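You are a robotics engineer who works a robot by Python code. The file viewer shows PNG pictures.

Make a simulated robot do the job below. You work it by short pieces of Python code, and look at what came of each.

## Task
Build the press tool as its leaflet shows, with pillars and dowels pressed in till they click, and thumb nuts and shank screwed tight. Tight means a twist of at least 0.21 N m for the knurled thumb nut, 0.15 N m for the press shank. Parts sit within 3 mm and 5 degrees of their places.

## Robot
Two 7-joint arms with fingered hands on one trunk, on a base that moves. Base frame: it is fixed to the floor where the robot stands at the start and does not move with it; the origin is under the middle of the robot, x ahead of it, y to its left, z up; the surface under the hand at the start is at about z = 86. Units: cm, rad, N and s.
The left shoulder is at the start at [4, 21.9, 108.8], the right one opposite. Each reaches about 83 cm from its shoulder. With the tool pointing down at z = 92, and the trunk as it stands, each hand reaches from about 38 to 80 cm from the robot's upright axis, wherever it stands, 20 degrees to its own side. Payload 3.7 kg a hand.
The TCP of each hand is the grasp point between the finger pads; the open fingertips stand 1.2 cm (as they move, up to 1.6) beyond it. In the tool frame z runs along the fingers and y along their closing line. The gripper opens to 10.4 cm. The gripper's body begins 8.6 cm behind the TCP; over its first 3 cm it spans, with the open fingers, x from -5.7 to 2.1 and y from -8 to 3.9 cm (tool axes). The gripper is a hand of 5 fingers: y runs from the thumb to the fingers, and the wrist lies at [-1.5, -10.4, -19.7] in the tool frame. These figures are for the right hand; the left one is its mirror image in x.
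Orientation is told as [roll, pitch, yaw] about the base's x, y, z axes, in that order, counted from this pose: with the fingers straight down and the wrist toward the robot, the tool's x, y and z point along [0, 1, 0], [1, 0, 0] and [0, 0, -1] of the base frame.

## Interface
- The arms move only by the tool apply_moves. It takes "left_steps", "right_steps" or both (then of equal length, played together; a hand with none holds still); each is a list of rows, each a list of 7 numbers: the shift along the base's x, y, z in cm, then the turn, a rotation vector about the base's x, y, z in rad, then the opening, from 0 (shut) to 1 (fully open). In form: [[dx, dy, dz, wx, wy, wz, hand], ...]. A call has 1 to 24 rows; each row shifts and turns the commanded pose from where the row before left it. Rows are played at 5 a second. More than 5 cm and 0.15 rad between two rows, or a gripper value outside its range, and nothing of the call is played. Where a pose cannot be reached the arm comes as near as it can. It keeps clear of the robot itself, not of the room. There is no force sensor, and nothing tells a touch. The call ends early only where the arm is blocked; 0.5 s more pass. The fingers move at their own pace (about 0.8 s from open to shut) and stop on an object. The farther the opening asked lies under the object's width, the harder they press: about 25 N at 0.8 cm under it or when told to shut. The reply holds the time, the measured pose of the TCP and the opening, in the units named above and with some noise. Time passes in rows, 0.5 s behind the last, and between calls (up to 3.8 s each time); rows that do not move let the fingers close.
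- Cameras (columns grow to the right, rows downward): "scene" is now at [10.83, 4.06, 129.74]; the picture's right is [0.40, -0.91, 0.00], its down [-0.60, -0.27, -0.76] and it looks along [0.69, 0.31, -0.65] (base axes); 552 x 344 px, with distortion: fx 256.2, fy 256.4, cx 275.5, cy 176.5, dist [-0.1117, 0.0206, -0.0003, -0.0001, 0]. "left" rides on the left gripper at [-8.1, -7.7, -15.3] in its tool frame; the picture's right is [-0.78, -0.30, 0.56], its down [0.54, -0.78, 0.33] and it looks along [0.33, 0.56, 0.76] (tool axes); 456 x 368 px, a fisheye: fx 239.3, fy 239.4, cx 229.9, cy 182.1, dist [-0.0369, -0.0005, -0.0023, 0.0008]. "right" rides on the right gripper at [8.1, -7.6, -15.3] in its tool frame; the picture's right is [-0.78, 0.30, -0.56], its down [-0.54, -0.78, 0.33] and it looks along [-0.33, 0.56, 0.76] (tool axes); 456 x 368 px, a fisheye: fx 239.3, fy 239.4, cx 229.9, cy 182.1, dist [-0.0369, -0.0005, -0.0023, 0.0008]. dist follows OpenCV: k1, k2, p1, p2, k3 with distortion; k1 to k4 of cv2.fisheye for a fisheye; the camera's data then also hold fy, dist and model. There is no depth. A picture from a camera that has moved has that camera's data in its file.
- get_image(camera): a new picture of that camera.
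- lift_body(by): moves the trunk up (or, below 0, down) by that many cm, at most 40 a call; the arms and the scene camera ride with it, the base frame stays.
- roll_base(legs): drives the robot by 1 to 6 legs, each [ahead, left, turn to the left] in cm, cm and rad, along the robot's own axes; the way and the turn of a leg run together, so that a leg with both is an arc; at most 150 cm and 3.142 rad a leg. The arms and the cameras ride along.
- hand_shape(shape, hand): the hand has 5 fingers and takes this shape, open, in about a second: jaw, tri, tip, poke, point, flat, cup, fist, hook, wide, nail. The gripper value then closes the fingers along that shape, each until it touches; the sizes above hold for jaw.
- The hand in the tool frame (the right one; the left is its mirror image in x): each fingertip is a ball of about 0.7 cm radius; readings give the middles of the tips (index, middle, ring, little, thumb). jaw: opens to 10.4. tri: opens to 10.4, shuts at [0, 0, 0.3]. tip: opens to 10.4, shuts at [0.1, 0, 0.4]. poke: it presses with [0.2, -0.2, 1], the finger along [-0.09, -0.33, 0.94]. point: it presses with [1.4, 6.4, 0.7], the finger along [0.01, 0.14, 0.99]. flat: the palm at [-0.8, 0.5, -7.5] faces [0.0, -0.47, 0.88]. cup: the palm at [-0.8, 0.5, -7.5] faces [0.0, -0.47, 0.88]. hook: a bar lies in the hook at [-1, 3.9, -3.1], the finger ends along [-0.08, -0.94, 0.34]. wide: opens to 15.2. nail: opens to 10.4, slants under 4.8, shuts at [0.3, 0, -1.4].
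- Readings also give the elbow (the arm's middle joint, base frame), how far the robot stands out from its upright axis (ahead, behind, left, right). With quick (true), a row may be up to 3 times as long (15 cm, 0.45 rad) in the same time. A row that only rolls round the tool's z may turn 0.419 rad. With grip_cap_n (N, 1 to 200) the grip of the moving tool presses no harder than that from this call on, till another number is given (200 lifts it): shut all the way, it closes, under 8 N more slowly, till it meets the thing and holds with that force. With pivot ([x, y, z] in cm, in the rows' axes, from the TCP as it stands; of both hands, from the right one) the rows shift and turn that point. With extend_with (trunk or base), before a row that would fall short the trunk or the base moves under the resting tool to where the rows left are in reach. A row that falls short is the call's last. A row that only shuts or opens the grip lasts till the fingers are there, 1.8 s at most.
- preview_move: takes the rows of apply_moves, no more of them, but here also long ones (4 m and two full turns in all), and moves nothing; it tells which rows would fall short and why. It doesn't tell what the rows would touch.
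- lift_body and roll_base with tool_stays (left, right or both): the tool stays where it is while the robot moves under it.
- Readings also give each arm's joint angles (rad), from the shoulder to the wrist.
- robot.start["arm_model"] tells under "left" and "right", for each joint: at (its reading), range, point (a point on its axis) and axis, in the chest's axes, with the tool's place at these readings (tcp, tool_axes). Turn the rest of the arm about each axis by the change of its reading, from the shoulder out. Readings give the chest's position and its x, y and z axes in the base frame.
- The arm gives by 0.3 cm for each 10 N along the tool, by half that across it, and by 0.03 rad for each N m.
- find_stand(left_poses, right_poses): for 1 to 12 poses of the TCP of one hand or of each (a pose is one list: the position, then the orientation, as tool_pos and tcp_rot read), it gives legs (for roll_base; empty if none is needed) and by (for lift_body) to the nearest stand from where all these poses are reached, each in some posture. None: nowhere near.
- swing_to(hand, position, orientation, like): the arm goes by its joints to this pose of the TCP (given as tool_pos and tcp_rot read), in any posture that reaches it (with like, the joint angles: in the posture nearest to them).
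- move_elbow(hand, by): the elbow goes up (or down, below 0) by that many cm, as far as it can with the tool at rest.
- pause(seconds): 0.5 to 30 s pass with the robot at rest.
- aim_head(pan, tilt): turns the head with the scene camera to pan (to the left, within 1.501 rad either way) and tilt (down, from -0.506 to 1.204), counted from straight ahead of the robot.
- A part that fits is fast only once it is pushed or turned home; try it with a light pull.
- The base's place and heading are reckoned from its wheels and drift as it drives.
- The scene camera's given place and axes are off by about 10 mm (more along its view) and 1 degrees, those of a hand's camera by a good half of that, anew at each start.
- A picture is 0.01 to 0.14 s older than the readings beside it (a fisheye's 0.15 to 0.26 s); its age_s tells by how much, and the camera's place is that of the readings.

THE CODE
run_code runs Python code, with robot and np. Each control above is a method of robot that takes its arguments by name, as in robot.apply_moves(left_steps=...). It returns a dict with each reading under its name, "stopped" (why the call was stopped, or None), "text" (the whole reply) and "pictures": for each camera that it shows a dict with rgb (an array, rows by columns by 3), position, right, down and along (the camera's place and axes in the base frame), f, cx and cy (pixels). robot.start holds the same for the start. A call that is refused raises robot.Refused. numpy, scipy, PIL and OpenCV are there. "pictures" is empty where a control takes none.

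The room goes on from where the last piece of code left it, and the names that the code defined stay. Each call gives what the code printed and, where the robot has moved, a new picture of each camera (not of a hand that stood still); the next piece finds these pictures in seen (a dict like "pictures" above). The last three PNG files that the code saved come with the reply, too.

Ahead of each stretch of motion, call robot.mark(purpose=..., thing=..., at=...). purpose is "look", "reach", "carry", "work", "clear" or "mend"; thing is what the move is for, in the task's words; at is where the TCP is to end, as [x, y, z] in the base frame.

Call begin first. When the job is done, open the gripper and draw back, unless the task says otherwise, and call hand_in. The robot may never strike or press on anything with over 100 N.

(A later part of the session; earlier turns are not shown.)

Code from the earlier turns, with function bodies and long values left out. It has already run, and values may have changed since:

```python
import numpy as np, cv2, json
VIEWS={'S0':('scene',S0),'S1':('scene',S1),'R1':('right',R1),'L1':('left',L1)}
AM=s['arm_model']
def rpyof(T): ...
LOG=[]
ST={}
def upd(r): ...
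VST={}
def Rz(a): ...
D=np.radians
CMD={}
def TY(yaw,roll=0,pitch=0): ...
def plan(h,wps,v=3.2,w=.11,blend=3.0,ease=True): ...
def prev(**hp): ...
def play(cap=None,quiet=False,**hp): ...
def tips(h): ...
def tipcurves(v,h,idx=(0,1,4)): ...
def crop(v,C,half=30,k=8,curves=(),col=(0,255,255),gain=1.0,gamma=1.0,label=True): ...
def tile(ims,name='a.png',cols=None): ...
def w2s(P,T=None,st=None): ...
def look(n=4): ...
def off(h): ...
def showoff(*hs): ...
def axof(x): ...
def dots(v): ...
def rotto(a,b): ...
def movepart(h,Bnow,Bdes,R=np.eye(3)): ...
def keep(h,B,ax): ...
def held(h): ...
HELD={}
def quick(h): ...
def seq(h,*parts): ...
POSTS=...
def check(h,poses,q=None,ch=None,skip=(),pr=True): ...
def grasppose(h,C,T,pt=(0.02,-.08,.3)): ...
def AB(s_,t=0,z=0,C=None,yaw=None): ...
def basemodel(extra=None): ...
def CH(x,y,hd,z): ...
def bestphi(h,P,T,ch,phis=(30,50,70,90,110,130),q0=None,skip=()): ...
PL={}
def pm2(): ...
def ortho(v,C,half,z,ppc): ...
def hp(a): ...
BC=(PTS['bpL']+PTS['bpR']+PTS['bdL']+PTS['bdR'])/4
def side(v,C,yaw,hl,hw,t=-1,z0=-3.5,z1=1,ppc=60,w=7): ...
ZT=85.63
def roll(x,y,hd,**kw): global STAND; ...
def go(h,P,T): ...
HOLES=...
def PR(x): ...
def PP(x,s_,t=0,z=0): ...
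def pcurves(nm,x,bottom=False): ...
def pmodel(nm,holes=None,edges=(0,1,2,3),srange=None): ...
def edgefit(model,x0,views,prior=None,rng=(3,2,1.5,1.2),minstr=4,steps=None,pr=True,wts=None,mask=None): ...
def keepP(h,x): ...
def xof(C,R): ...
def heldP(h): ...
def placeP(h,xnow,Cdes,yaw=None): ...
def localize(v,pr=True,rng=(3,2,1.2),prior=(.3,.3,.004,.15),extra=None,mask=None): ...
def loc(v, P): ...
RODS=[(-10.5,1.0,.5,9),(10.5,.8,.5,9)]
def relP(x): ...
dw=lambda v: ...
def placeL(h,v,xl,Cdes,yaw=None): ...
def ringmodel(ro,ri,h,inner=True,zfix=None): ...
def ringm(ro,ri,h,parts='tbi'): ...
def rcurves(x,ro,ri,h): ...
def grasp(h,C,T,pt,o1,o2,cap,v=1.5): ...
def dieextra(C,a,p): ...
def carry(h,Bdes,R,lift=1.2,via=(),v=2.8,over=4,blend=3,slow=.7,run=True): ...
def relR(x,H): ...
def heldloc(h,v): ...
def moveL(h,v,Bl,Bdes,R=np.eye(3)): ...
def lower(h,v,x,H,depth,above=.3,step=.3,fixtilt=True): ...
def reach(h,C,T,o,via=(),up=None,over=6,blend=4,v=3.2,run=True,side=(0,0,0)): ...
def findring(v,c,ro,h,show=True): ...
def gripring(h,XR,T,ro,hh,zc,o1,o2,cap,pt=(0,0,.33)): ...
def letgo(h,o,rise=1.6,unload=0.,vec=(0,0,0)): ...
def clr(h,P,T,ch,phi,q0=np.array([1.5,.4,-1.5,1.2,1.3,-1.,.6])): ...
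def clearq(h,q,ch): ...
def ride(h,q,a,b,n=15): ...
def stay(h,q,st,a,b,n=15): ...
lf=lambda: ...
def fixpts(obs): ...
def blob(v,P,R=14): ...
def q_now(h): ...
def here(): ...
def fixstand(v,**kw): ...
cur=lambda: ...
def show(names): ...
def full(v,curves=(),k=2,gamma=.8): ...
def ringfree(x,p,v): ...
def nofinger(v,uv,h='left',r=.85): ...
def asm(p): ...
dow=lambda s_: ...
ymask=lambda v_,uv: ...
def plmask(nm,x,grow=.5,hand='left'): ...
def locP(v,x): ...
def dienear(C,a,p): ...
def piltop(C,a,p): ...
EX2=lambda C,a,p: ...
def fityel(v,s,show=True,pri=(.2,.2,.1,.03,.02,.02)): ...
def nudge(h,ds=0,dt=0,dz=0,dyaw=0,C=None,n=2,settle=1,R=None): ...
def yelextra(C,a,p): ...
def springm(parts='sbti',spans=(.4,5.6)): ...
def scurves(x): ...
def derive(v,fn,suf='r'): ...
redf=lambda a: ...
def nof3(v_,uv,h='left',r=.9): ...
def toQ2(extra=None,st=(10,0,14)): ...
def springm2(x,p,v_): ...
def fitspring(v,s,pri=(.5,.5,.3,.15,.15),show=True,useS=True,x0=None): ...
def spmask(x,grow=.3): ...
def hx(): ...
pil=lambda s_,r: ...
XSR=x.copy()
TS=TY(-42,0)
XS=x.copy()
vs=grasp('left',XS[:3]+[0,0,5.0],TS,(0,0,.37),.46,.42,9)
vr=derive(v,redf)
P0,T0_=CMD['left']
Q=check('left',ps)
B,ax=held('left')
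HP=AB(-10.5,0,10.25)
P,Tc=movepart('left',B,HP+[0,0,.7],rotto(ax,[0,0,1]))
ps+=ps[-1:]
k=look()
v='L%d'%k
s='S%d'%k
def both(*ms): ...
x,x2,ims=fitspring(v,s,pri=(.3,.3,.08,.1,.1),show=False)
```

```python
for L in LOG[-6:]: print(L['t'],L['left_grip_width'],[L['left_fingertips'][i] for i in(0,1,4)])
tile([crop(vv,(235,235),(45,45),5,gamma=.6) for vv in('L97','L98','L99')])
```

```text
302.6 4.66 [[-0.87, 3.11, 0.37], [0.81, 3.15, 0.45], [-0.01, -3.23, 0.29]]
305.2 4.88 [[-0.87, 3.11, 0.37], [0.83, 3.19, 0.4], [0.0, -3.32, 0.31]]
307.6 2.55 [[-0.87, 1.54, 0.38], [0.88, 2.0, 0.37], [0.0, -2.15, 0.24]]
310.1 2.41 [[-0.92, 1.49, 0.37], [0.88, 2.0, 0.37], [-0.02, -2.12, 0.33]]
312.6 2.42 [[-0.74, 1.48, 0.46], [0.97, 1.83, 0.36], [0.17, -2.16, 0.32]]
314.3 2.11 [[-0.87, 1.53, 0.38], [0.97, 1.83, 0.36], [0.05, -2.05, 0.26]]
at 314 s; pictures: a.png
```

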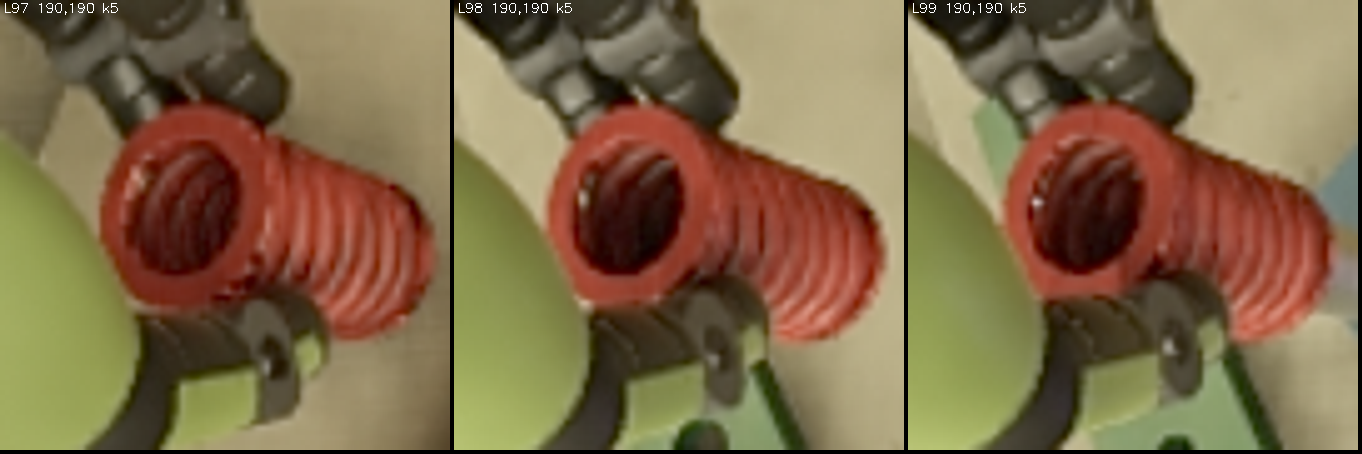

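```python
xm=(x+x2)/2; xm[3:5]*=.8
vs=lower('left',v,xm,HP,.8,above=.3,step=.28,fixtilt=True); v,s=vs[0],vs[2]
def locsp(v,s): 
    m=both(spmask(hx()),spmask(XSR)); localize(v,extra=yelextra,mask=m); localize(s,extra=yelextra,mask=m)
locsp(v,s); x,x2,ims=fitspring(v,s,pri=(.3,.3,.15,.1,.1),show=True); print(relR(x,HP),relR(x2,HP))
```

```text
t315.7 left [42.43, 42.58, 103.57] rpy [-0.86  0.06 -2.86] err [-0.05 -0.08  0.  ] [-0.14  0.05  0.11] w 2.07 elb [3.8, 53.32, 121.03] q [1.28, 1.54, -1.19, 2.15, 1.41, -1.04, 0.36] chestz 120.86
left tri [[-0.87, 1.53, 0.38], [0.97, 1.83, 0.36], [2.51, -0.41, -6.61], [3.73, -0.4, -6.97], [0.05, -2.05, 0.26]]
give [-0.03  0.03 -0.09]
localize L100 [ 0.18 -0.06 -0.09] -0.05 deg n 165 sd [0.01 0.01 0.03]
localize S100 [ 0.02  0.05 -0.05] 0.03 deg n 174 sd [0.04 0.04 0.06]
edgefit L100r n35 med0.18 L100 n20 med0.15 sd [0.025, 0.021, 0.062, 0.003, 0.004]
own [ 0.04  0.04 -0.17] [0.17 0.12] was [-0.15  0.  ]
edgefit L100r n35 med0.12 L100 n20 med0.11 S100r n45 med0.29 sd [0.021, 0.019, 0.046, 0.003, 0.003]
both [ 0.05  0.05 -0.19] [0.17 0.16]
('s -0.04 t 0.09 z -0.89 tilt', array([0.17, 0.12])) ('s -0.04 t 0.10 z -0.91 tilt', array([0.17, 0.16]))
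at 316 s; pictures: scene, left, a.png
```

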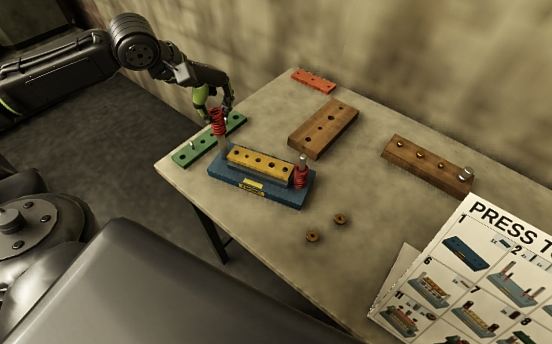

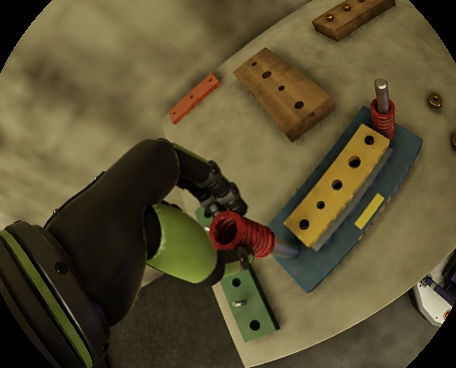

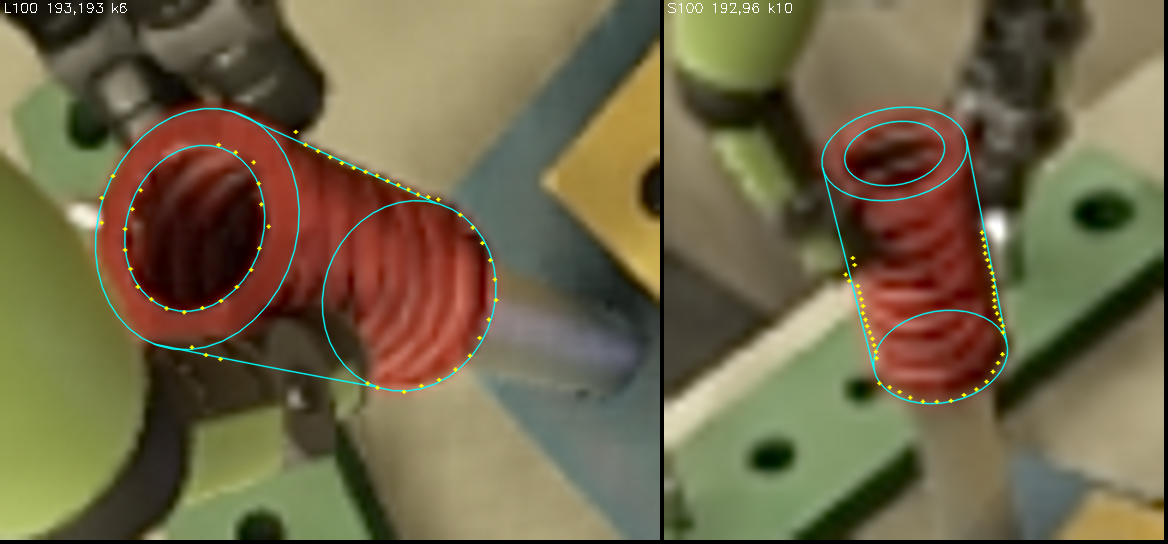

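```python
P,T=CMD['left']; e0=off('left')[0].copy(); dz=x2[2]-BC[2]-2.0; dd=AB(0,-.05)-BC
ps=plan('left',[(P+dd-[0,0,dz],T)],v=1.3); play(left=ps+ps[-1:]); k=look(); v='L%d'%k; s='S%d'%k; print('give',off('left')[0]-e0)
locsp(v,s); x,x2,ims=fitspring(v,s,pri=(.3,.3,.2,.1,.1),show=True); H0=AB(-10.5,0,0); print(relR(x,H0),relR(x2,H0))
```

```text
t317.5 left [42.32, 42.66, 96.19] rpy [-0.92 -0.17 -2.86] err [-0.11  0.01 -0.04] [-0.21 -0.18  0.11] w 2.07 elb [4.34, 53.12, 119.88] q [1.13, 1.53, -1.29, 2.14, 1.23, -0.83, 0.42] chestz 120.86
give [-0.14  0.09  0.03]
localize L101 [ 0.03  0.09 -0.08] -0.04 deg n 157 sd [0.01 0.01 0.02]
localize S101 [-0.01  0.02 -0.01] 0.05 deg n 157 sd [0.04 0.04 0.07]
edgefit L101r n31 med0.23 L101 n20 med0.41 sd [0.032, 0.026, 0.088, 0.004, 0.005]
own [ 0.02  0.05 -0.05] [-0.58 -0.44] was [-0.1   0.04]
edgefit L101r n32 med0.20 L101 n20 med0.44 S101r n45 med0.47 sd [0.026, 0.023, 0.069, 0.004, 0.004]
both [-0.01  0.03  0.02] [-0.6  -0.47]
('s 0.02 t 0.01 z 2.16 tilt', array([-0.58, -0.44])) ('s 0.03 t -0.03 z 2.24 tilt', array([-0.6 , -0.47]))
at 318 s; pictures: scene, left, a.png
```

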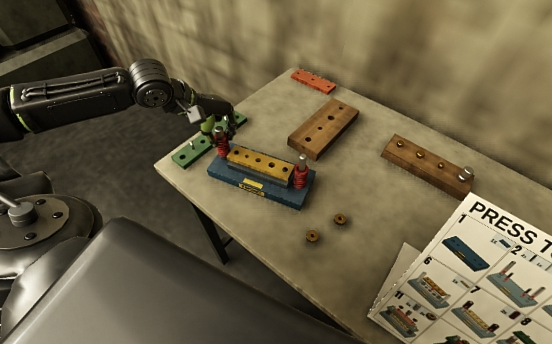

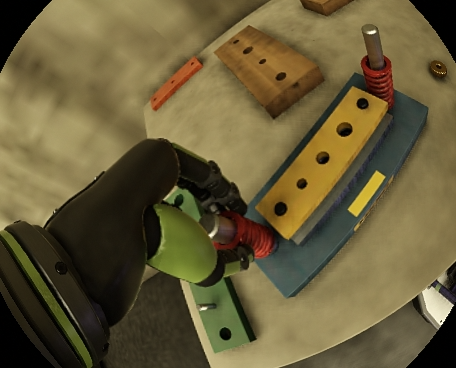

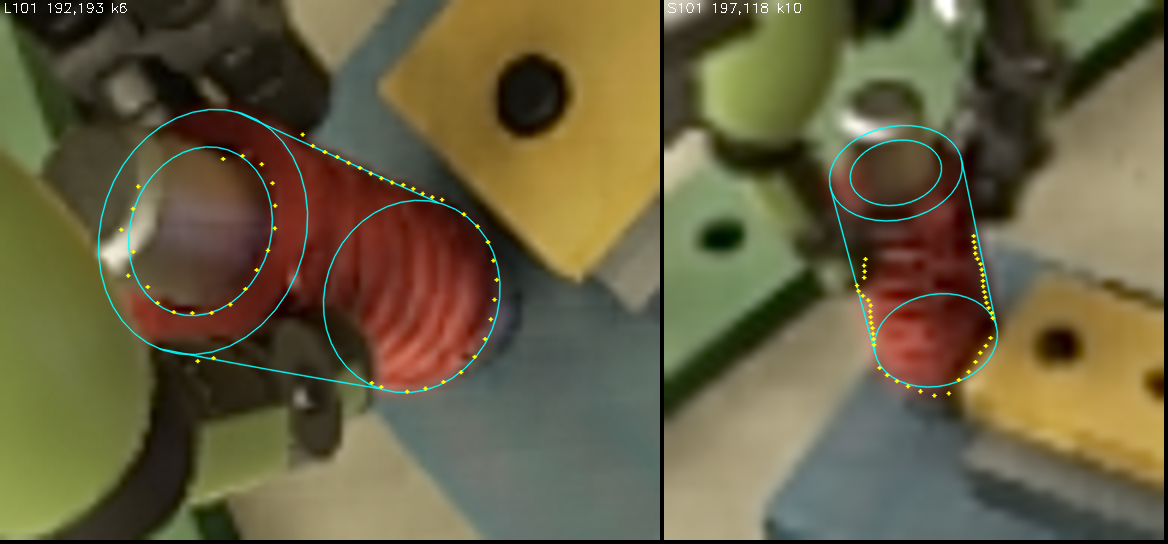

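```python
XG=np.r_[PL['grn'][:4],0,0]; Tg=TY(np.degrees(XG[3])); Cg=np.r_[XG[:2],ZT+1.4]
print(np.array(AM['left']['range']).round(2).tolist())
for st_ in((10,0,14),(10,0,5),(10,6,14),(9,12,16),(10,12,10),(9,18,10),(9,18,16),(8,24,5)):
    ch=CH(*st_,120.8); print(st_); print('  pick ',bestphi('left',Cg,Tg,ch,phis=(70,90,110,130))); print('  hover',bestphi('left',AB(0,0,12.3),TY(16.3),ch,phis=(70,90,110))); print('  place',bestphi('left',AB(0,0,7.5),TY(16.3),ch,phis=(70,90,110)))
```

```text
[[-1.15, 2.97], [-0.4, 2.57], [-2.57, 2.57], [0.03, 2.51], [-2.86, 2.86], [-2.01, 2.01], [-3.0, 3.0]]
(10, 0, 14)
  pick  70:L41 P12 m0.3/j6 q2=0.9 | 90:L41 P13 m0.4/j6 q2=0.9 | 110:L41 P13 m0.5/j5 q2=0.9 | 130:L41 P13 m0.1/j5 q2=0.8
  hover 70:L26 P16 m0.2/j4 q2=1.0 | 90:L26 P16 m0.2/j4 q2=1.2 | 110:L26 P16 m0.2/j4 q2=1.1
  place 70:L25 P12 m0.2/j4 q2=1.0 | 90:L25 P12 m0.2/j4 q2=1.2 | 110:L25 P12 m0.2/j4 q2=1.1
(10, 0, 5)
  pick  70:L39 P13 m0.3/j6 q2=1.1 | 90:L39 P13 m0.4/j6 q2=1.2 | 110:L39 P13 m0.5/j5 q2=1.2 | 130:L39 P13 m0.2/j3 q2=1.1
  hover 70:L26 P16 m0.1/j4 q2=1.2 | 90:L26 P16 m0.1/j4 q2=1.4 | 110:L26 P16 m0.0/j3 q2=1.3
  place 70:L25 P12 m0.1/j4 q2=1.2 | 90:L25 P12 m0.1/j4 q2=1.4 | 110:L25 P12 m0.0/j3 q2=1.3
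(10, 6, 14)
  pick  70:L45 P13 m0.4/j6 q2=0.9 | 90:L45 P13 m0.5/j6 q2=1.0 | 110:L45 P13 m0.5/j5 q2=1.0 | 130:L45 P13 m0.1/j5 q2=0.9
  hover 70:L26 P16 m0.1/j4 q2=0.9 | 90:L26 P16 m0.1/j4 q2=1.0 | 110:L26 P16 m0.1/j4 q2=0.9
  place 70:L25 P12 m0.2/j4 q2=0.9 | 90:L25 P12 m0.2/j4 q2=1.0 | 110:L25 P12 m0.2/j4 q2=0.9
(9, 12, 16)
  pick  70:L50 P13 m0.4/j6 q2=0.8 | 90:L50 P13 m0.6/j6 q2=0.9 | 110:L50 P13 m0.5/j5 q2=0.9 | 130:L50 P13 m0.1/j5 q2=0.8
  hover 70:L26 P15 m0.2/j6 q2=0.6 | 90:L26 P16 m0.2/j4 q2=0.7 | 110:L26 P16 m0.2/j4 q2=0.6
  place 70:L25 P12 m0.2/j4 q2=0.7 | 90:L25 P12 m0.2/j4 q2=0.7 | 110:L25 P12 m0.2/j4 q2=0.6
(10, 12, 10)
  pick  70:L48 P13 m0.4/j6 q2=1.0 | 90:L48 P13 m0.7/j6 q2=1.1 | 110:L48 P13 m0.5/j5 q2=1.1 | 130:L48 P13 m0.0/j3 q2=1.0
  hover 70:L26 P14 m0.1/j4 q2=0.8 | 90:L26 P16 m0.1/j4 q2=0.8 | 110:L26 P16 m0.1/j4 q2=0.7
  place 70:L25 P12 m0.1/j4 q2=0.8 | 90:L25 P12 m0.1/j4 q2=0.8 | 110:L25 P12 m0.1/j4 q2=0.7
(9, 18, 10)
  pick  70:L53 P13 m0.5/j6 q2=1.0 | 90:L53 P13 m0.8/j6 q2=1.1 | 110:L53 P13 m0.5/j5 q2=1.1 | 130:L53 P13 m0.0/j3 q2=0.9
  hover 70:L26 P13 m0.0/j6 q2=0.5 | 90:L26 P16 m0.2/j4 q2=0.6 | 110:L26 P16 m0.2/j4 q2=0.5
  place 70:L25 P11 m0.1/j6 q2=0.6 | 90:L25 P12 m0.2/j4 q2=0.6 | 110:L25 P12 m0.2/j4 q2=0.5
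(9, 18, 16)
  pick  70:L54 P13 m0.5/j6 q2=0.8 | 90:L54 P13 m0.8/j6 q2=0.9 | 110:L54 P13 m0.5/j5 q2=0.9 | 130:L54 P13 m0.1/j3 q2=0.7
  hover 70:L26 P14 m0.1/j6 q2=0.4 | 90:L26 P16 m0.2/j4 q2=0.5 | 110:L26 P16 m0.2/j4 q2=0.4
  place 70:L25 P11 m0.1/j6 q2=0.4 | 90:L25 P12 m0.3/j4 q2=0.5 | 110:L25 P12 m0.3/j4 q2=0.4
(8, 24, 5)
  pick  70:L54 P13 m0.6/j6 q2=1.0 | 90:L54 P13 m0.8/j4 q2=1.1 | 110:L54 P13 m0.5/j3 q2=1.1 | 130:L54 P13 m0.0/j3 q2=0.9
  hover 70:L26 P15 m0.0/j6 q2=0.4 | 90:L26 P16 m0.2/j6 q2=0.4 | 110:L26 P16 m0.2/j4 q2=0.4
  place 70:L25 P10 m0.0/j6 q2=0.4 | 90:L25 P12 m0.2/j6 q2=0.4 | 110:L25 P12 m0.2/j4 q2=0.4
at 318 s; pictures: none, as the robot has not moved
```

```python
GP=go('left',np.r_[XG[:2],ZT+6.5],Tg)
P,T=CMD['left']; e0=off('left')[0].copy()
play(left=[(P-[0,0,z],T,0.) for z in(.7,1.4,1.85)],quiet=True); quick('left'); print('give',off('left')[0]-e0)
robot.mark(purpose='clear',thing='red spring on the left pillar',at=[43,44,102])
P,T=CMD['left']
ps=seq('left',[(P,T,.36),(P,T,.45)],([(P+[0,0,7.3],T,.46),(P+[1.5,6,8],Rz(D(-30))@T,.6),(GP[0]+[0,0,5],GP[1],.72),GP+(.7,)],dict(v=3,w=.13,blend=2.5)))
check('left',ps); prev(left=ps)
```

```text
give [0.1  0.08 0.09]
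left 19 rows; clear: leaf 38.3(cam,0), pilL -0.9(hand,0) | margin 0.25 j6 | end q [ 1.22  0.96 -1.22  0.83  1.98 -1.73 -1.93] phi 82 elb [ 21.  50. 115.] miss 0.0
left 19 rows: every row is in reach
at 319 s; pictures: scene, left
```

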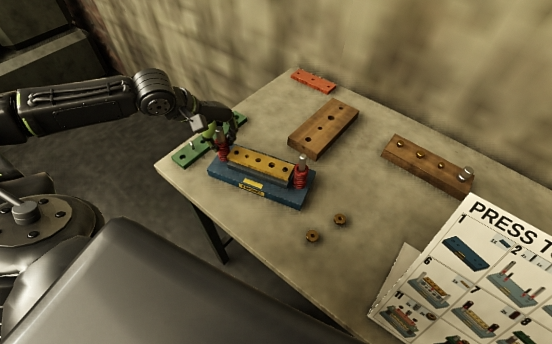

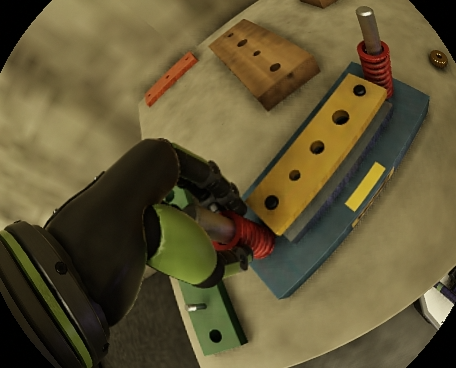

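```python
play(left=ps[:7],quiet=True); print(CMD['left'][0])
robot.mark(purpose='reach',thing='green punch holder plate',at=[46.1,53.4,87])
play(left=ps[7:]+ps[-1:]); tips('left'); k=look(); showoff('left'); v='L%d'%k; s='S%d'%k
x0=np.r_[AB(-10.5,0,0),0,0]; RODS[:]=[(-10.5,1.,7,9.7),(10.5,.8,7,9.7)]
XG=edgefit(pmodel('grn',holes=(1,2,3,4),edges=(3,)),XG,[v],prior=[.5,.5,.01,.03,.001,.001],rng=(5,2,1.2)); print(XG,np.degrees(XG[3]))
tile([full(v,pcurves('grn',XG,True)+dots(v)+tipcurves(v,'left')),crop(s,x0[:3]+[0,0,4],(25,30),8,lambda p:scurves(x0)(p),gamma=.7)])
```

```text
[ 43.22  45.79 102.04]
t324.4 left [45.66, 53.57, 92.28] rpy [  0.     0.11 -88.12] err [-0.02  0.11  0.03] [-0.02 -0.01  0.13] w 7.5 elb [20.3, 51.04, 115.44] q [1.25, 0.98, -1.27, 0.86, 2.02, -1.7, -1.92] chestz 120.81
left tri [[-0.96, 4.39, 0.39], [0.83, 4.26, 0.37], [2.47, -0.69, -5.62], [3.58, -0.82, -6.2], [0.03, -4.47, 0.34]]
left cam-derived [45.74 53.54 92.2 ] [  0.08   0.16 -87.99] minus cmd [ 0.06  0.09 -0.05] [ 0.03 -0.08  0.26]
edgefit L102 n63 med0.33 sd [0.009, 0.011, 0.009, 0.002, 0.001, 0.001]
[46.32 53.31 87.25 -1.55 -0.   -0.  ] -88.90279647902571
at 324 s; pictures: scene, left, a.png
```

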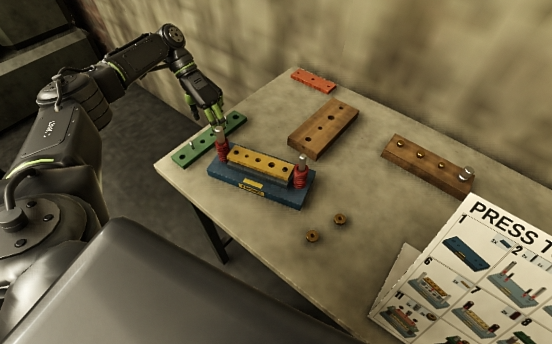

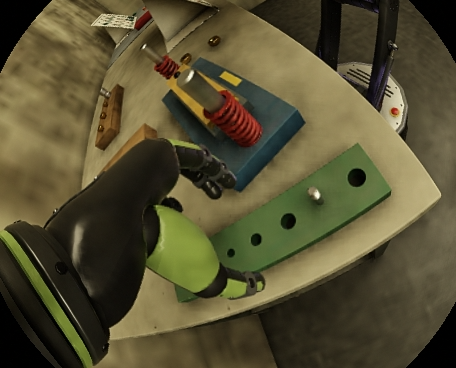

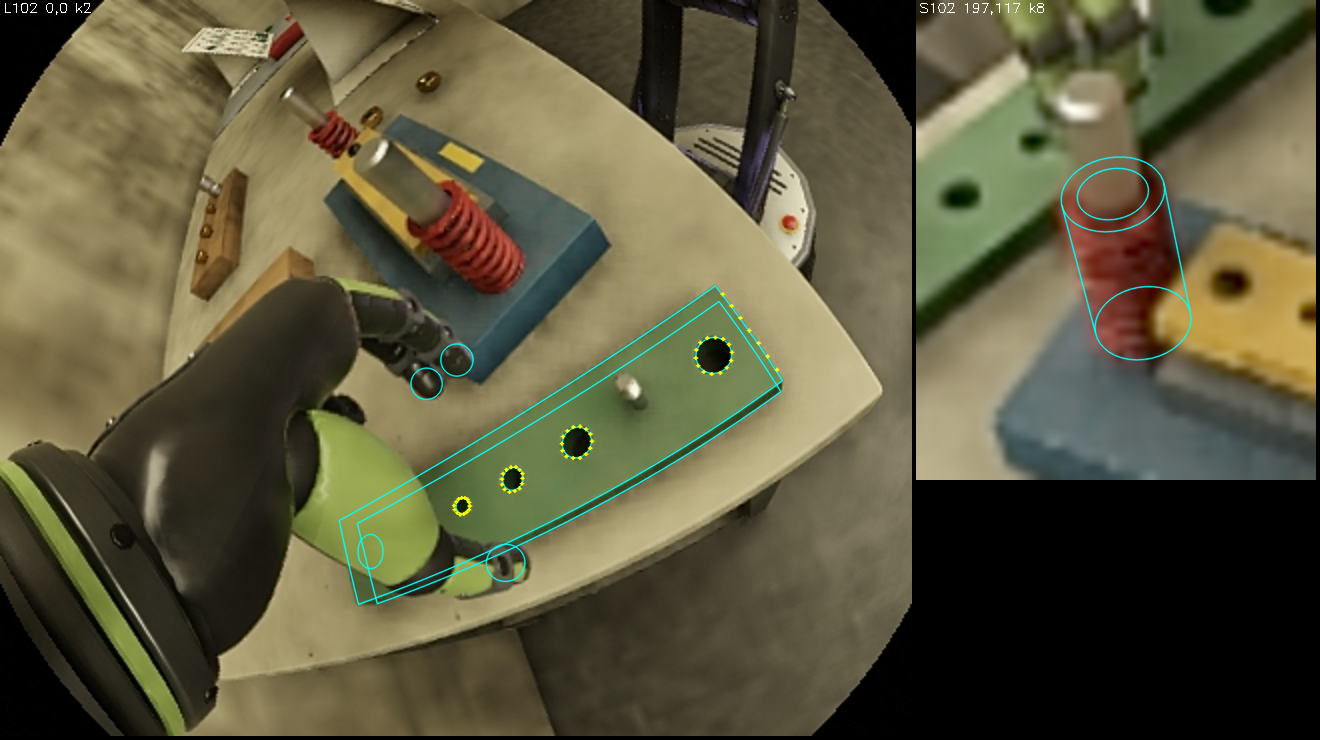

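```python
HOLES['grn']=[(-10.5,1.05),(-3.6,.44),(-.5,.59),(3.1,.74),(10.5,.86)]
gmask=lambda v_,uv: (uv[:,0]>270)|((uv[:,0]>222)&(uv[:,1]<262)&(uv[:,1]>222)) if v_[0]=='L' else np.ones(len(uv),bool)
XG=edgefit(pmodel('grn',holes=(1,2,3,4),edges=(0,1,3)),XG,[v],prior=[.5,.5,.15,.03,.001,.001],rng=(2,1.2),mask=gmask); print(XG,np.degrees(XG[3]))
Tg=TY(np.degrees(XG[3])); Cg=PP(XG,.05,0,-1.6+1.1)
vs=grasp('left',Cg,Tg,(0.0,-.08,.38),.68,.66,24); v=vs[0]
gmask=lambda v_,uv: (uv[:,0]>245) if v_[0]=='L' else np.ones(len(uv),bool)
x=edgefit(pmodel('grn',holes=(3,4),edges=(0,1,3)),XG,[v],prior=[.3,.3,.1,.03,.02,.02],rng=(3,2,1.2),mask=gmask); print(x[:3]-XG[:3],np.degrees(x[3:]-XG[3:]))
keepP('left',x); print(HELD['left'])
tile([crop(v,PP(x,3),(130,100),4,pcurves('grn',x,True)+dots(v)+tipcurves(v,'left'),gamma=.7)])
```

```text
edgefit L102 n85 med0.18 sd [0.008, 0.01, 0.021, 0.001, 0.001, 0.001]
[46.31 53.35 87.37 -1.55 -0.   -0.  ] -88.80006387686147
t327.2 left [45.49, 53.44, 87.3] rpy [ -0.11   0.06 -88.41] err [-0.17  0.1   0.01] [ 0.08  0.03 -0.01] w 4.86 elb [21.74, 50.37, 113.03] q [1.16, 0.92, -1.26, 0.76, 2.0, -1.65, -2.01] chestz 120.81
left tri [[-0.9, 3.23, 0.4], [0.86, 3.24, 0.38], [2.43, -0.71, -5.91], [3.57, -0.87, -6.5], [0.01, -3.34, 0.25]]
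left cam-derived [45.64 53.32 87.24] [ -0.09   0.05 -88.43] minus cmd [-0.02 -0.02 -0.05] [ 0.07  0.01 -0.04]
edgefit L103 n56 med0.18 sd [0.012, 0.023, 0.05, 0.003, 0.007, 0.007]
[-0.09 -0.06  0.01] [-0.27 -0.2  -1.15]
(array([ 0.04, -0.12, -0.14]), array([[ 0.  ,  1.  ,  0.  ],
       [ 1.  , -0.  , -0.02],
       [-0.02,  0.  , -1.  ]]))
at 327 s; pictures: scene, left, a.png
```

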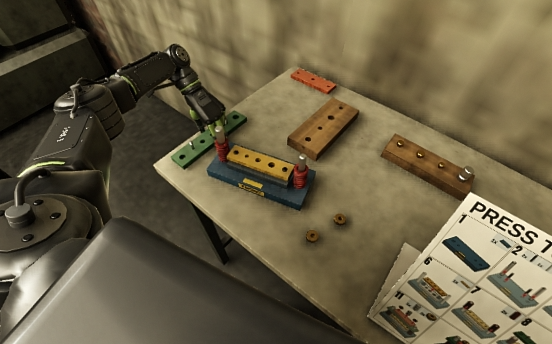

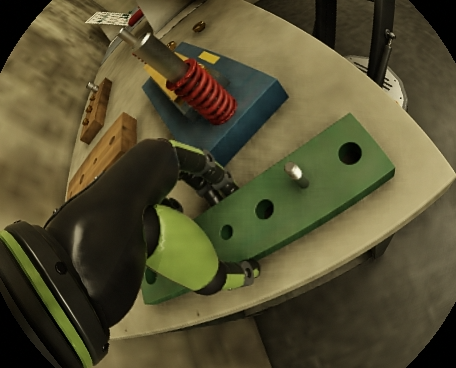

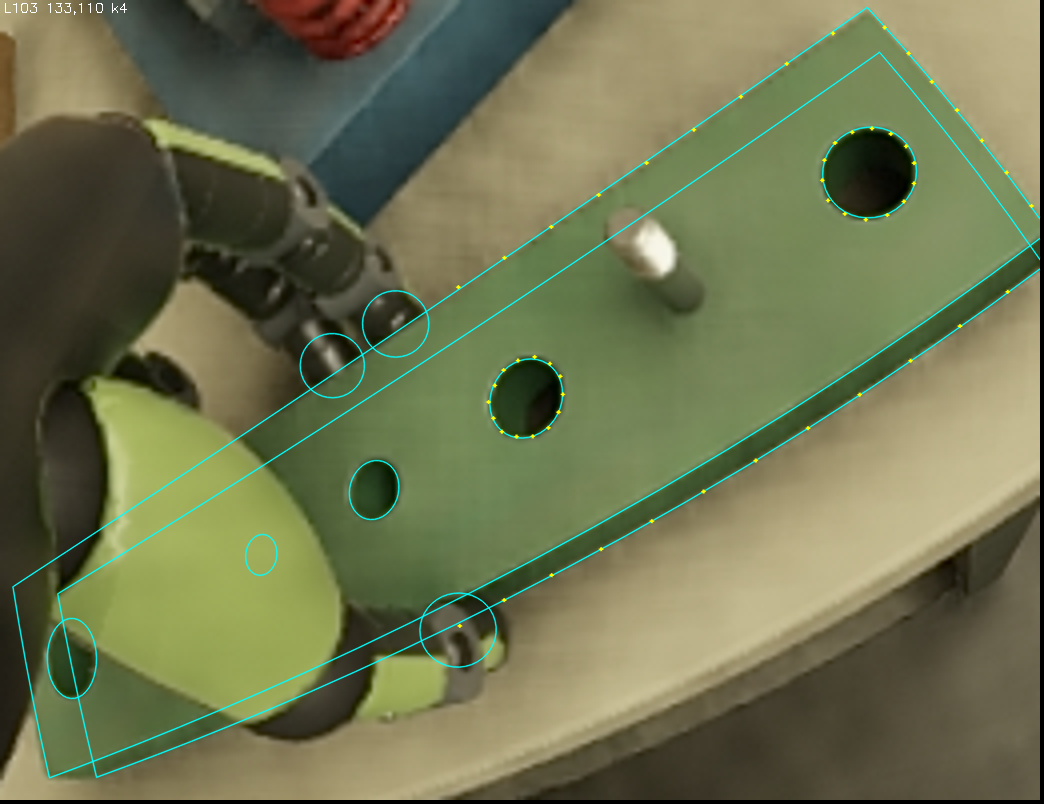

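```python
robot.mark(purpose='carry',thing='green punch holder plate onto the pillars',at=[45.5,32.9,96])
P,T=CMD['left']; play(left=[(P+[0,0,z],T,0.) for z in(.4,1.,1.7,1.7)]); tips('left'); k=look(); showoff('left'); v='L%d'%k; s='S%d'%k
x0=heldP('left')
x=edgefit(pmodel('grn',holes=(3,4),edges=(0,1,3)),x0,[v],prior=[.4,.4,.2,.03,.05,.05],rng=(6,3,2,1.2),mask=gmask); print(x[:3]-x0[:3],np.degrees(x[3:]-x0[3:]),np.degrees(x[3:]))
keepP('left',x); print(HELD['left'])
tile([crop(v,PP(x,3),(130,100),3,pcurves('grn',x,True)+dots(v)+tipcurves(v,'left'),gamma=.7),crop(s,x[:3],(45,35),7,pcurves('grn',x,False),gamma=.7)])
```

```text
t329.3 left [45.51, 53.43, 88.99] rpy [  0.     0.06 -88.41] err [-0.15  0.09 -0.  ] [ 0.08 -0.08 -0.01] w 0.02 elb [20.63, 50.36, 114.12] q [1.18, 0.95, -1.25, 0.81, 2.0, -1.67, -1.97] chestz 120.81
left tri [[-0.89, 0.7, 0.38], [0.87, 0.45, 0.41], [2.49, -0.71, -5.65], [3.56, -0.84, -6.19], [0.03, -0.63, 0.34]]
left cam-derived [45.69 53.48 88.93] [ -0.07   0.07 -88.28] minus cmd [ 0.02  0.14 -0.06] [ 0.09 -0.01  0.12]
edgefit L104 n36 med0.19 sd [0.02, 0.03, 0.083, 0.005, 0.014, 0.014]
[0.59 0.23 0.03] [ 0.05 -1.19  6.63] [-88.86  -1.41   5.49]
(array([ 0.64, -0.34, -0.17]), array([[ 0.  ,  1.  ,  0.02],
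       [ 1.  , -0.  ,  0.09],
       [ 0.09,  0.02, -1.  ]]))
at 329 s; pictures: scene, left, a.png
```

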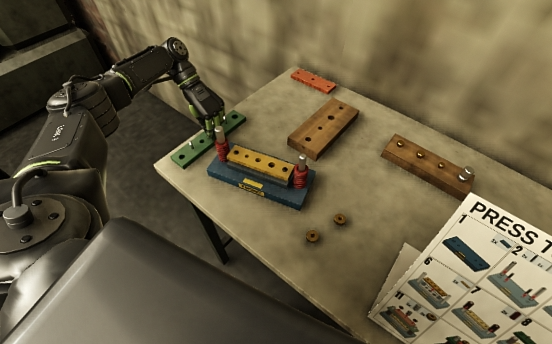

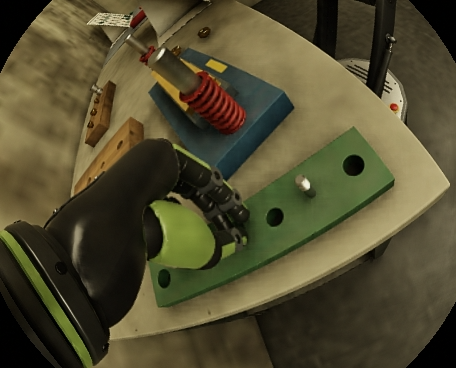

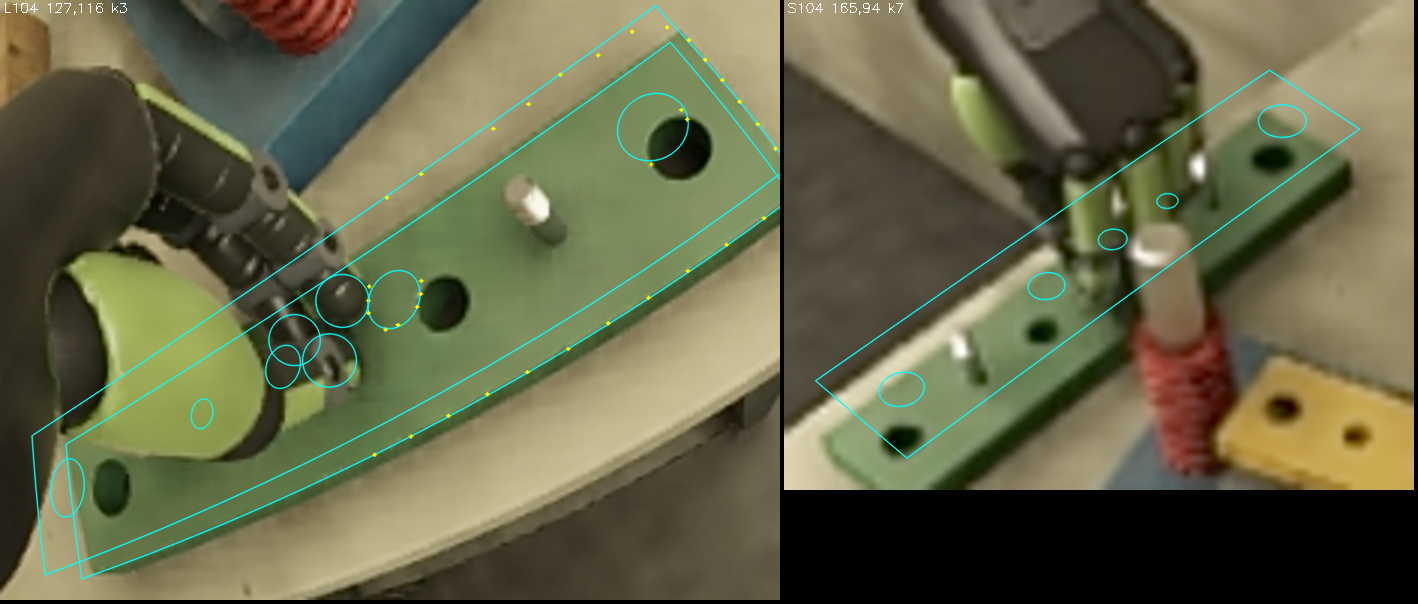

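```python
XG0=XG.copy(); XG=np.r_[46.3,53.4,ZT+1.65,XG0[3],0,0]
XG=edgefit(pmodel('grn',holes=(0,3,4),edges=(0,1,3)),XG,[v],prior=[.5,.5,.15,.03,.001,.001],rng=(5,3,2,1.2),mask=lambda v_,uv:(uv[:,0]>255)|(uv[:,1]>270)); print(XG,np.degrees(XG[3]),XG-XG0)
im=crop(v,PP(XG,1),(130,100),3,pcurves('grn',XG,True)+dots(v),gamma=.7)
for L in LOG:
    if 127<L['t']<141 or L['t']>326: print(L['t'],L['left_grip_width'],L['left_tool_pos'],np.degrees(L['left_tcp_rot']).round(1),L['left_fingertips'])
dv=[n for n in VIEWS if n[0]=='L' and n in VST and 129<VST[n]['t']<138 and n[-1]!='r']; print([(n,VST[n]['t']) for n in dv])
tile([im]+[crop(n,(235,235),(60,60),4,gamma=.6) for n in dv[:2]+['L103','L80']],cols=3)
```

```text
edgefit L104 n75 med0.11 sd [0.008, 0.008, 0.018, 0.001, 0.001, 0.001]
[46.29 53.65 87.31 -1.54 -0.   -0.  ] -88.40190907959773 [-0.02  0.3  -0.05  0.01 -0.    0.  ]
127.9 7.63 [63.07, 6.41, 90.67] [0.2 0.1 6.1] [[-0.9, 4.47, 0.34], [0.93, 4.41, 0.39], [2.51, -0.65, -5.61], [3.64, -0.87, -6.25], [-0.02, -4.56, 0.27]]
130.3 5.11 [63.28, 6.64, 87.13] [-0.2 -0.1  6.4] [[-0.85, 3.21, 0.39], [0.72, 3.33, 0.31], [2.52, -0.66, -5.75], [3.64, -0.8, -6.24], [-0.03, -3.42, 0.29]]
135.6 4.43 [45.42, 32.82, 94.59] [ 0.1  0.6 16.5] [[-0.91, 3.05, 0.35], [0.89, 3.28, 0.48], [2.5, -0.47, -6.49], [3.65, -0.49, -7.08], [0.04, -3.3, 0.38]]
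137.3 4.42 [45.69, 32.74, 92.93] [ 1.2  1.5 17.1] [[-0.91, 3.05, 0.35], [0.89, 3.28, 0.48], [2.5, -0.47, -6.49], [3.65, -0.49, -7.08], [0.04, -3.3, 0.38]]
139.2 4.44 [45.59, 32.76, 90.07] [ 1.1  1.  16.4] [[-0.91, 3.05, 0.35], [0.93, 3.15, 0.26], [2.5, -0.47, -6.49], [3.65, -0.49, -7.08], [0.05, -3.38, 0.32]]
140.6 6.82 [45.67, 32.67, 90.04] [ 1.3  1.4 16.6] [[-0.86, 4.1, 0.3], [0.78, 4.23, 0.41], [2.5, -0.78, -5.68], [3.64, -0.84, -6.33], [-0.1, -4.35, 0.33]]
327.2 4.86 [45.49, 53.44, 87.3] [ -0.1   0.1 -88.4] [[-0.9, 3.23, 0.4], [0.86, 3.24, 0.38], [2.43, -0.71, -5.91], [3.57, -0.87, -6.5], [0.01, -3.34, 0.25]]
329.3 0.02 [45.51, 53.43, 88.99] [  0.    0.1 -88.4] [[-0.89, 0.7, 0.38], [0.87, 0.45, 0.41], [2.49, -0.71, -5.65], [3.56, -0.84, -6.19], [0.03, -0.63, 0.34]]
[('L35', 130.3), ('L36', 135.6), ('L37', 137.3)]
at 329 s; pictures: a.png
```

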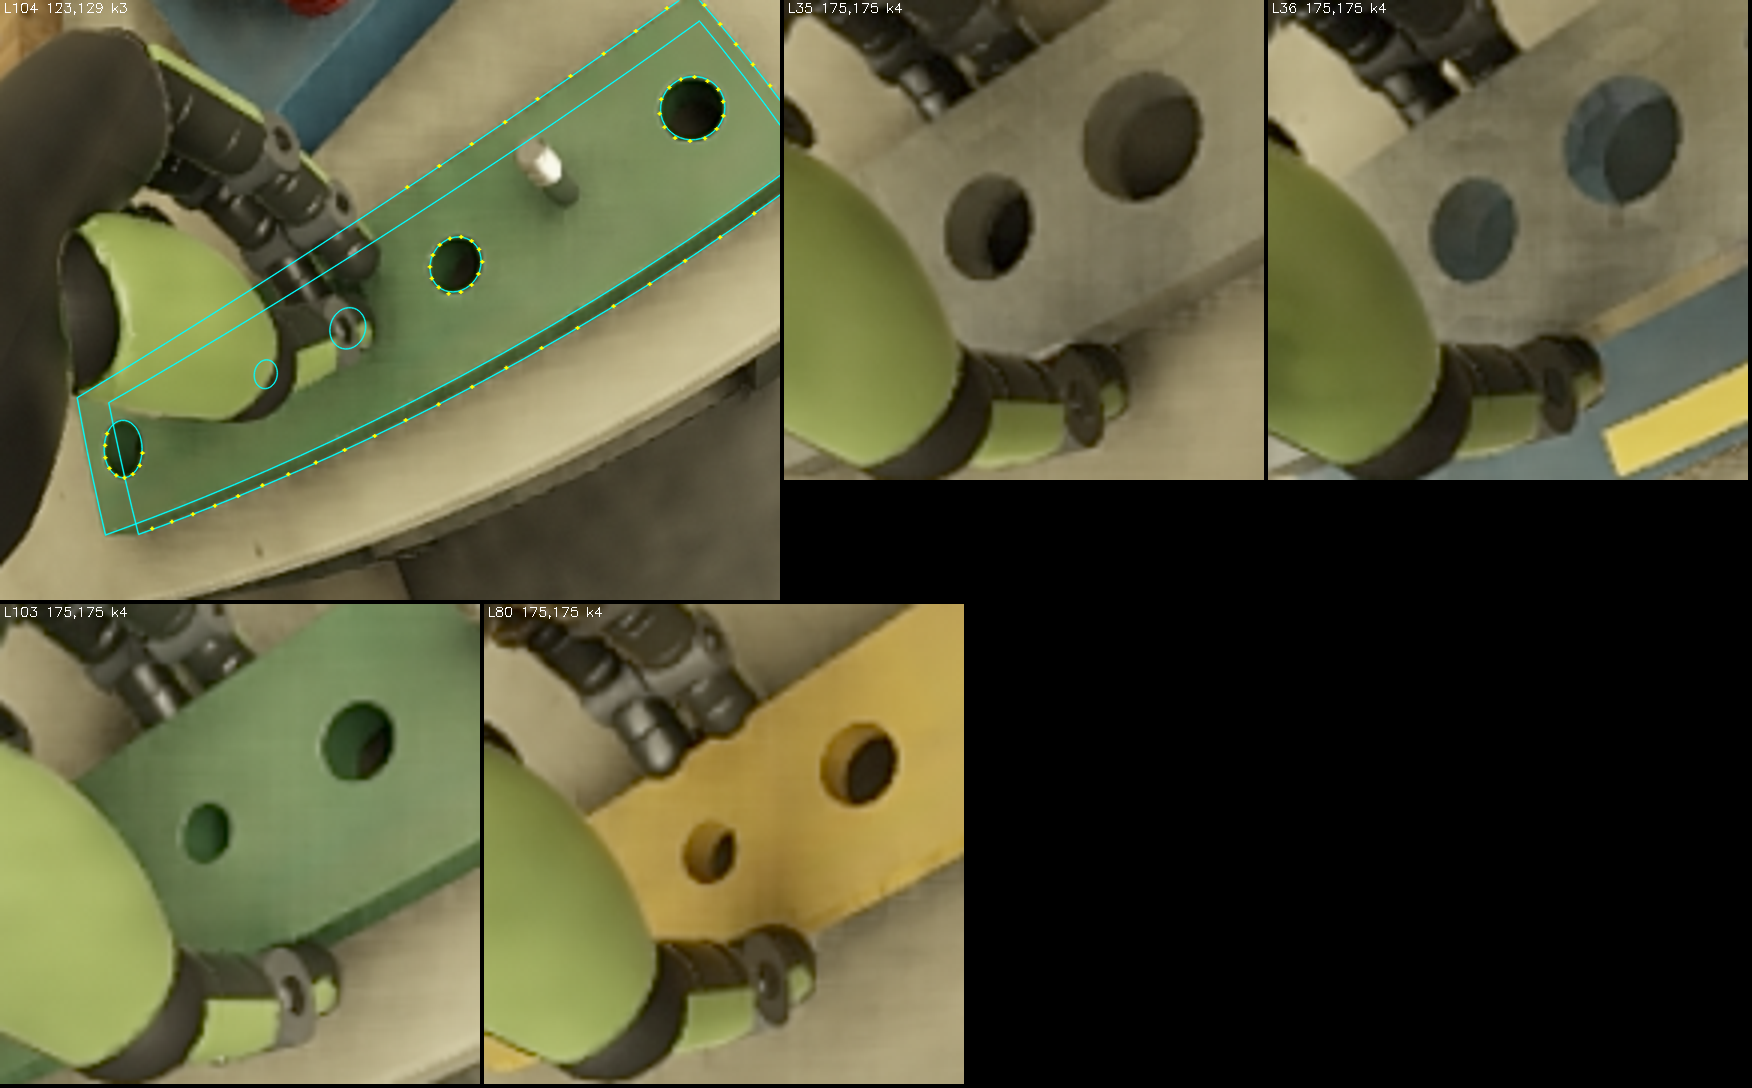

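```python
robot.mark(purpose='mend',thing='green punch holder plate (grip again, deeper)',at=[46.3,53.6,87])
P0,T0_=CMD['left']; Tg=TY(np.degrees(XG[3]),0,-1.0); print((Tg@np.array([0,-3.4,.28]))[2],(Tg@np.array([0,3.3,.39]))[2])
Cg=PP(XG,.05,0,-1.6+.9); P,Tc=grasppose('left',Cg,Tg,(0,-.08,.34)); print(P,P0)
ps=[(P0+[0,0,.4],T0_,.3),(P+[0,0,2.1],Tc,.66),(P+[0,0,1.9],Tc,.66),(P+[0,0,.9],Tc,.66),(P+[0,0,.2],Tc,.64),(P,Tc,.62)]
play(left=ps,cap=40); tips('left'); quick('left'); showoff('left')
```

```text
-0.3392955365305535 -0.332347659867957
[45.68 53.59 87.02] [45.66 53.34 88.99]
t330.9 left [45.59, 53.58, 87.13] rpy [  0.06  -0.86 -87.83] err [-0.09 -0.01  0.11] [ 0.23 -0.06  0.02] w 6.36 elb [21.84, 49.55, 112.95] q [1.15, 0.91, -1.24, 0.73, 2.0, -1.67, -2.03] chestz 120.74
left tri [[-0.89, 4.0, 0.42], [0.86, 3.88, 0.39], [2.5, -0.77, -5.46], [3.55, -0.75, -6.04], [0.02, -4.02, 0.34]]
left cam-derived [45.51 53.66 87.09] [  0.17  -0.92 -87.83] minus cmd [-0.17  0.07  0.07] [ 0.17 -0.17  0.03]
at 331 s; pictures: scene, left
```

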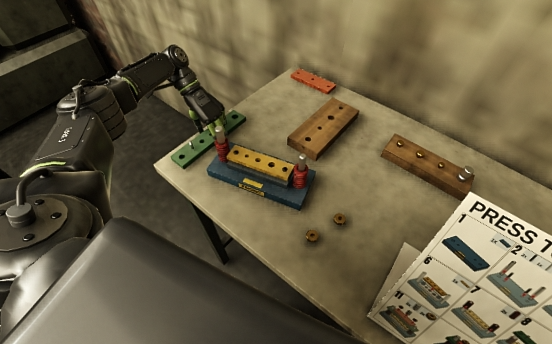

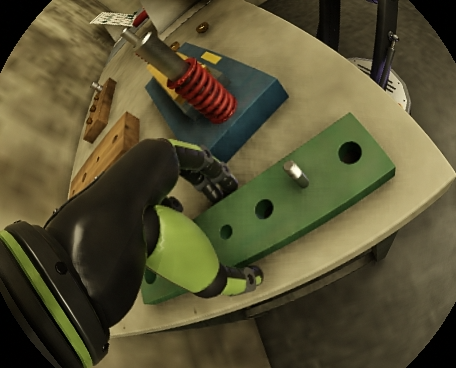

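```python
k=look(); v='L%d'%k
x=edgefit(pmodel('grn',holes=(3,4),edges=(0,1,3)),XG,[v],prior=[.3,.3,.2,.03,.001,.001],rng=(3,2,1.2),mask=gmask); keepP('left',x); print(HELD['left'][0],x)
P,T=CMD['left']; dx=HELD['left'][0][0]-.05; Pn=P+T@np.array([dx,0,0])+[0,0,.03]
play(left=[(Pn,T,.6),(Pn,T,0.)],cap=40); tips('left')
for i in range(2):
    upd(robot.pause(seconds=.8)); print(ST['t'],ST['left_grip_width']); tips('left')
k=look(); showoff('left'); v='L%d'%k
x=edgefit(pmodel('grn',holes=(3,4),edges=(0,1,3)),x,[v],prior=[.3,.3,.2,.03,.02,.02],rng=(3,2,1.2),mask=gmask); keepP('left',x); print(HELD['left'][0],np.degrees(x[3:]))
tile([crop(v,(235,235),(60,60),6,gamma=.6),crop('L103',(235,235),(60,60),6,gamma=.6)])
```

```text
edgefit L105 n56 med0.11 sd [0.007, 0.014, 0.021, 0.002, 0.001, 0.001]
[ 0.03 -0.13 -0.24] [46.07 53.64 87.33 -1.54 -0.   -0.  ]
t332.0 left [45.66, 53.54, 87.33] rpy [ -0.06  -0.74 -87.83] err [-0.01 -0.05  0.28] [0.34 0.06 0.02] w 5.4 elb [22.12, 49.92, 112.65] q [1.15, 0.91, -1.24, 0.72, 2.0, -1.67, -2.03] chestz 120.74
left tri [[-0.84, 3.42, 0.49], [0.88, 3.37, 0.33], [2.5, -0.77, -5.46], [3.55, -0.75, -6.04], [0.0, -3.62, 0.39]]
332.8 4.7
left tri [[-0.75, 3.24, 0.39], [0.83, 3.28, 0.44], [2.49, -0.76, -6.0], [3.64, -0.83, -6.6], [-0.01, -3.29, 0.23]]
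333.6 4.54
left tri [[-0.75, 3.24, 0.39], [0.83, 3.28, 0.44], [2.54, -0.7, -6.51], [3.73, -0.59, -6.98], [-0.01, -3.29, 0.23]]
left cam-derived [45.6  53.64 87.05] [ -0.05  -0.88 -87.84] minus cmd [-0.07  0.06  0.01] [0.21 0.05 0.02]
edgefit L106 n56 med0.11 sd [0.011, 0.025, 0.051, 0.003, 0.007, 0.007]
[ 0.04 -0.08 -0.19] [-88.6   -0.49  -1.38]
at 334 s; pictures: scene, left, a.png
```

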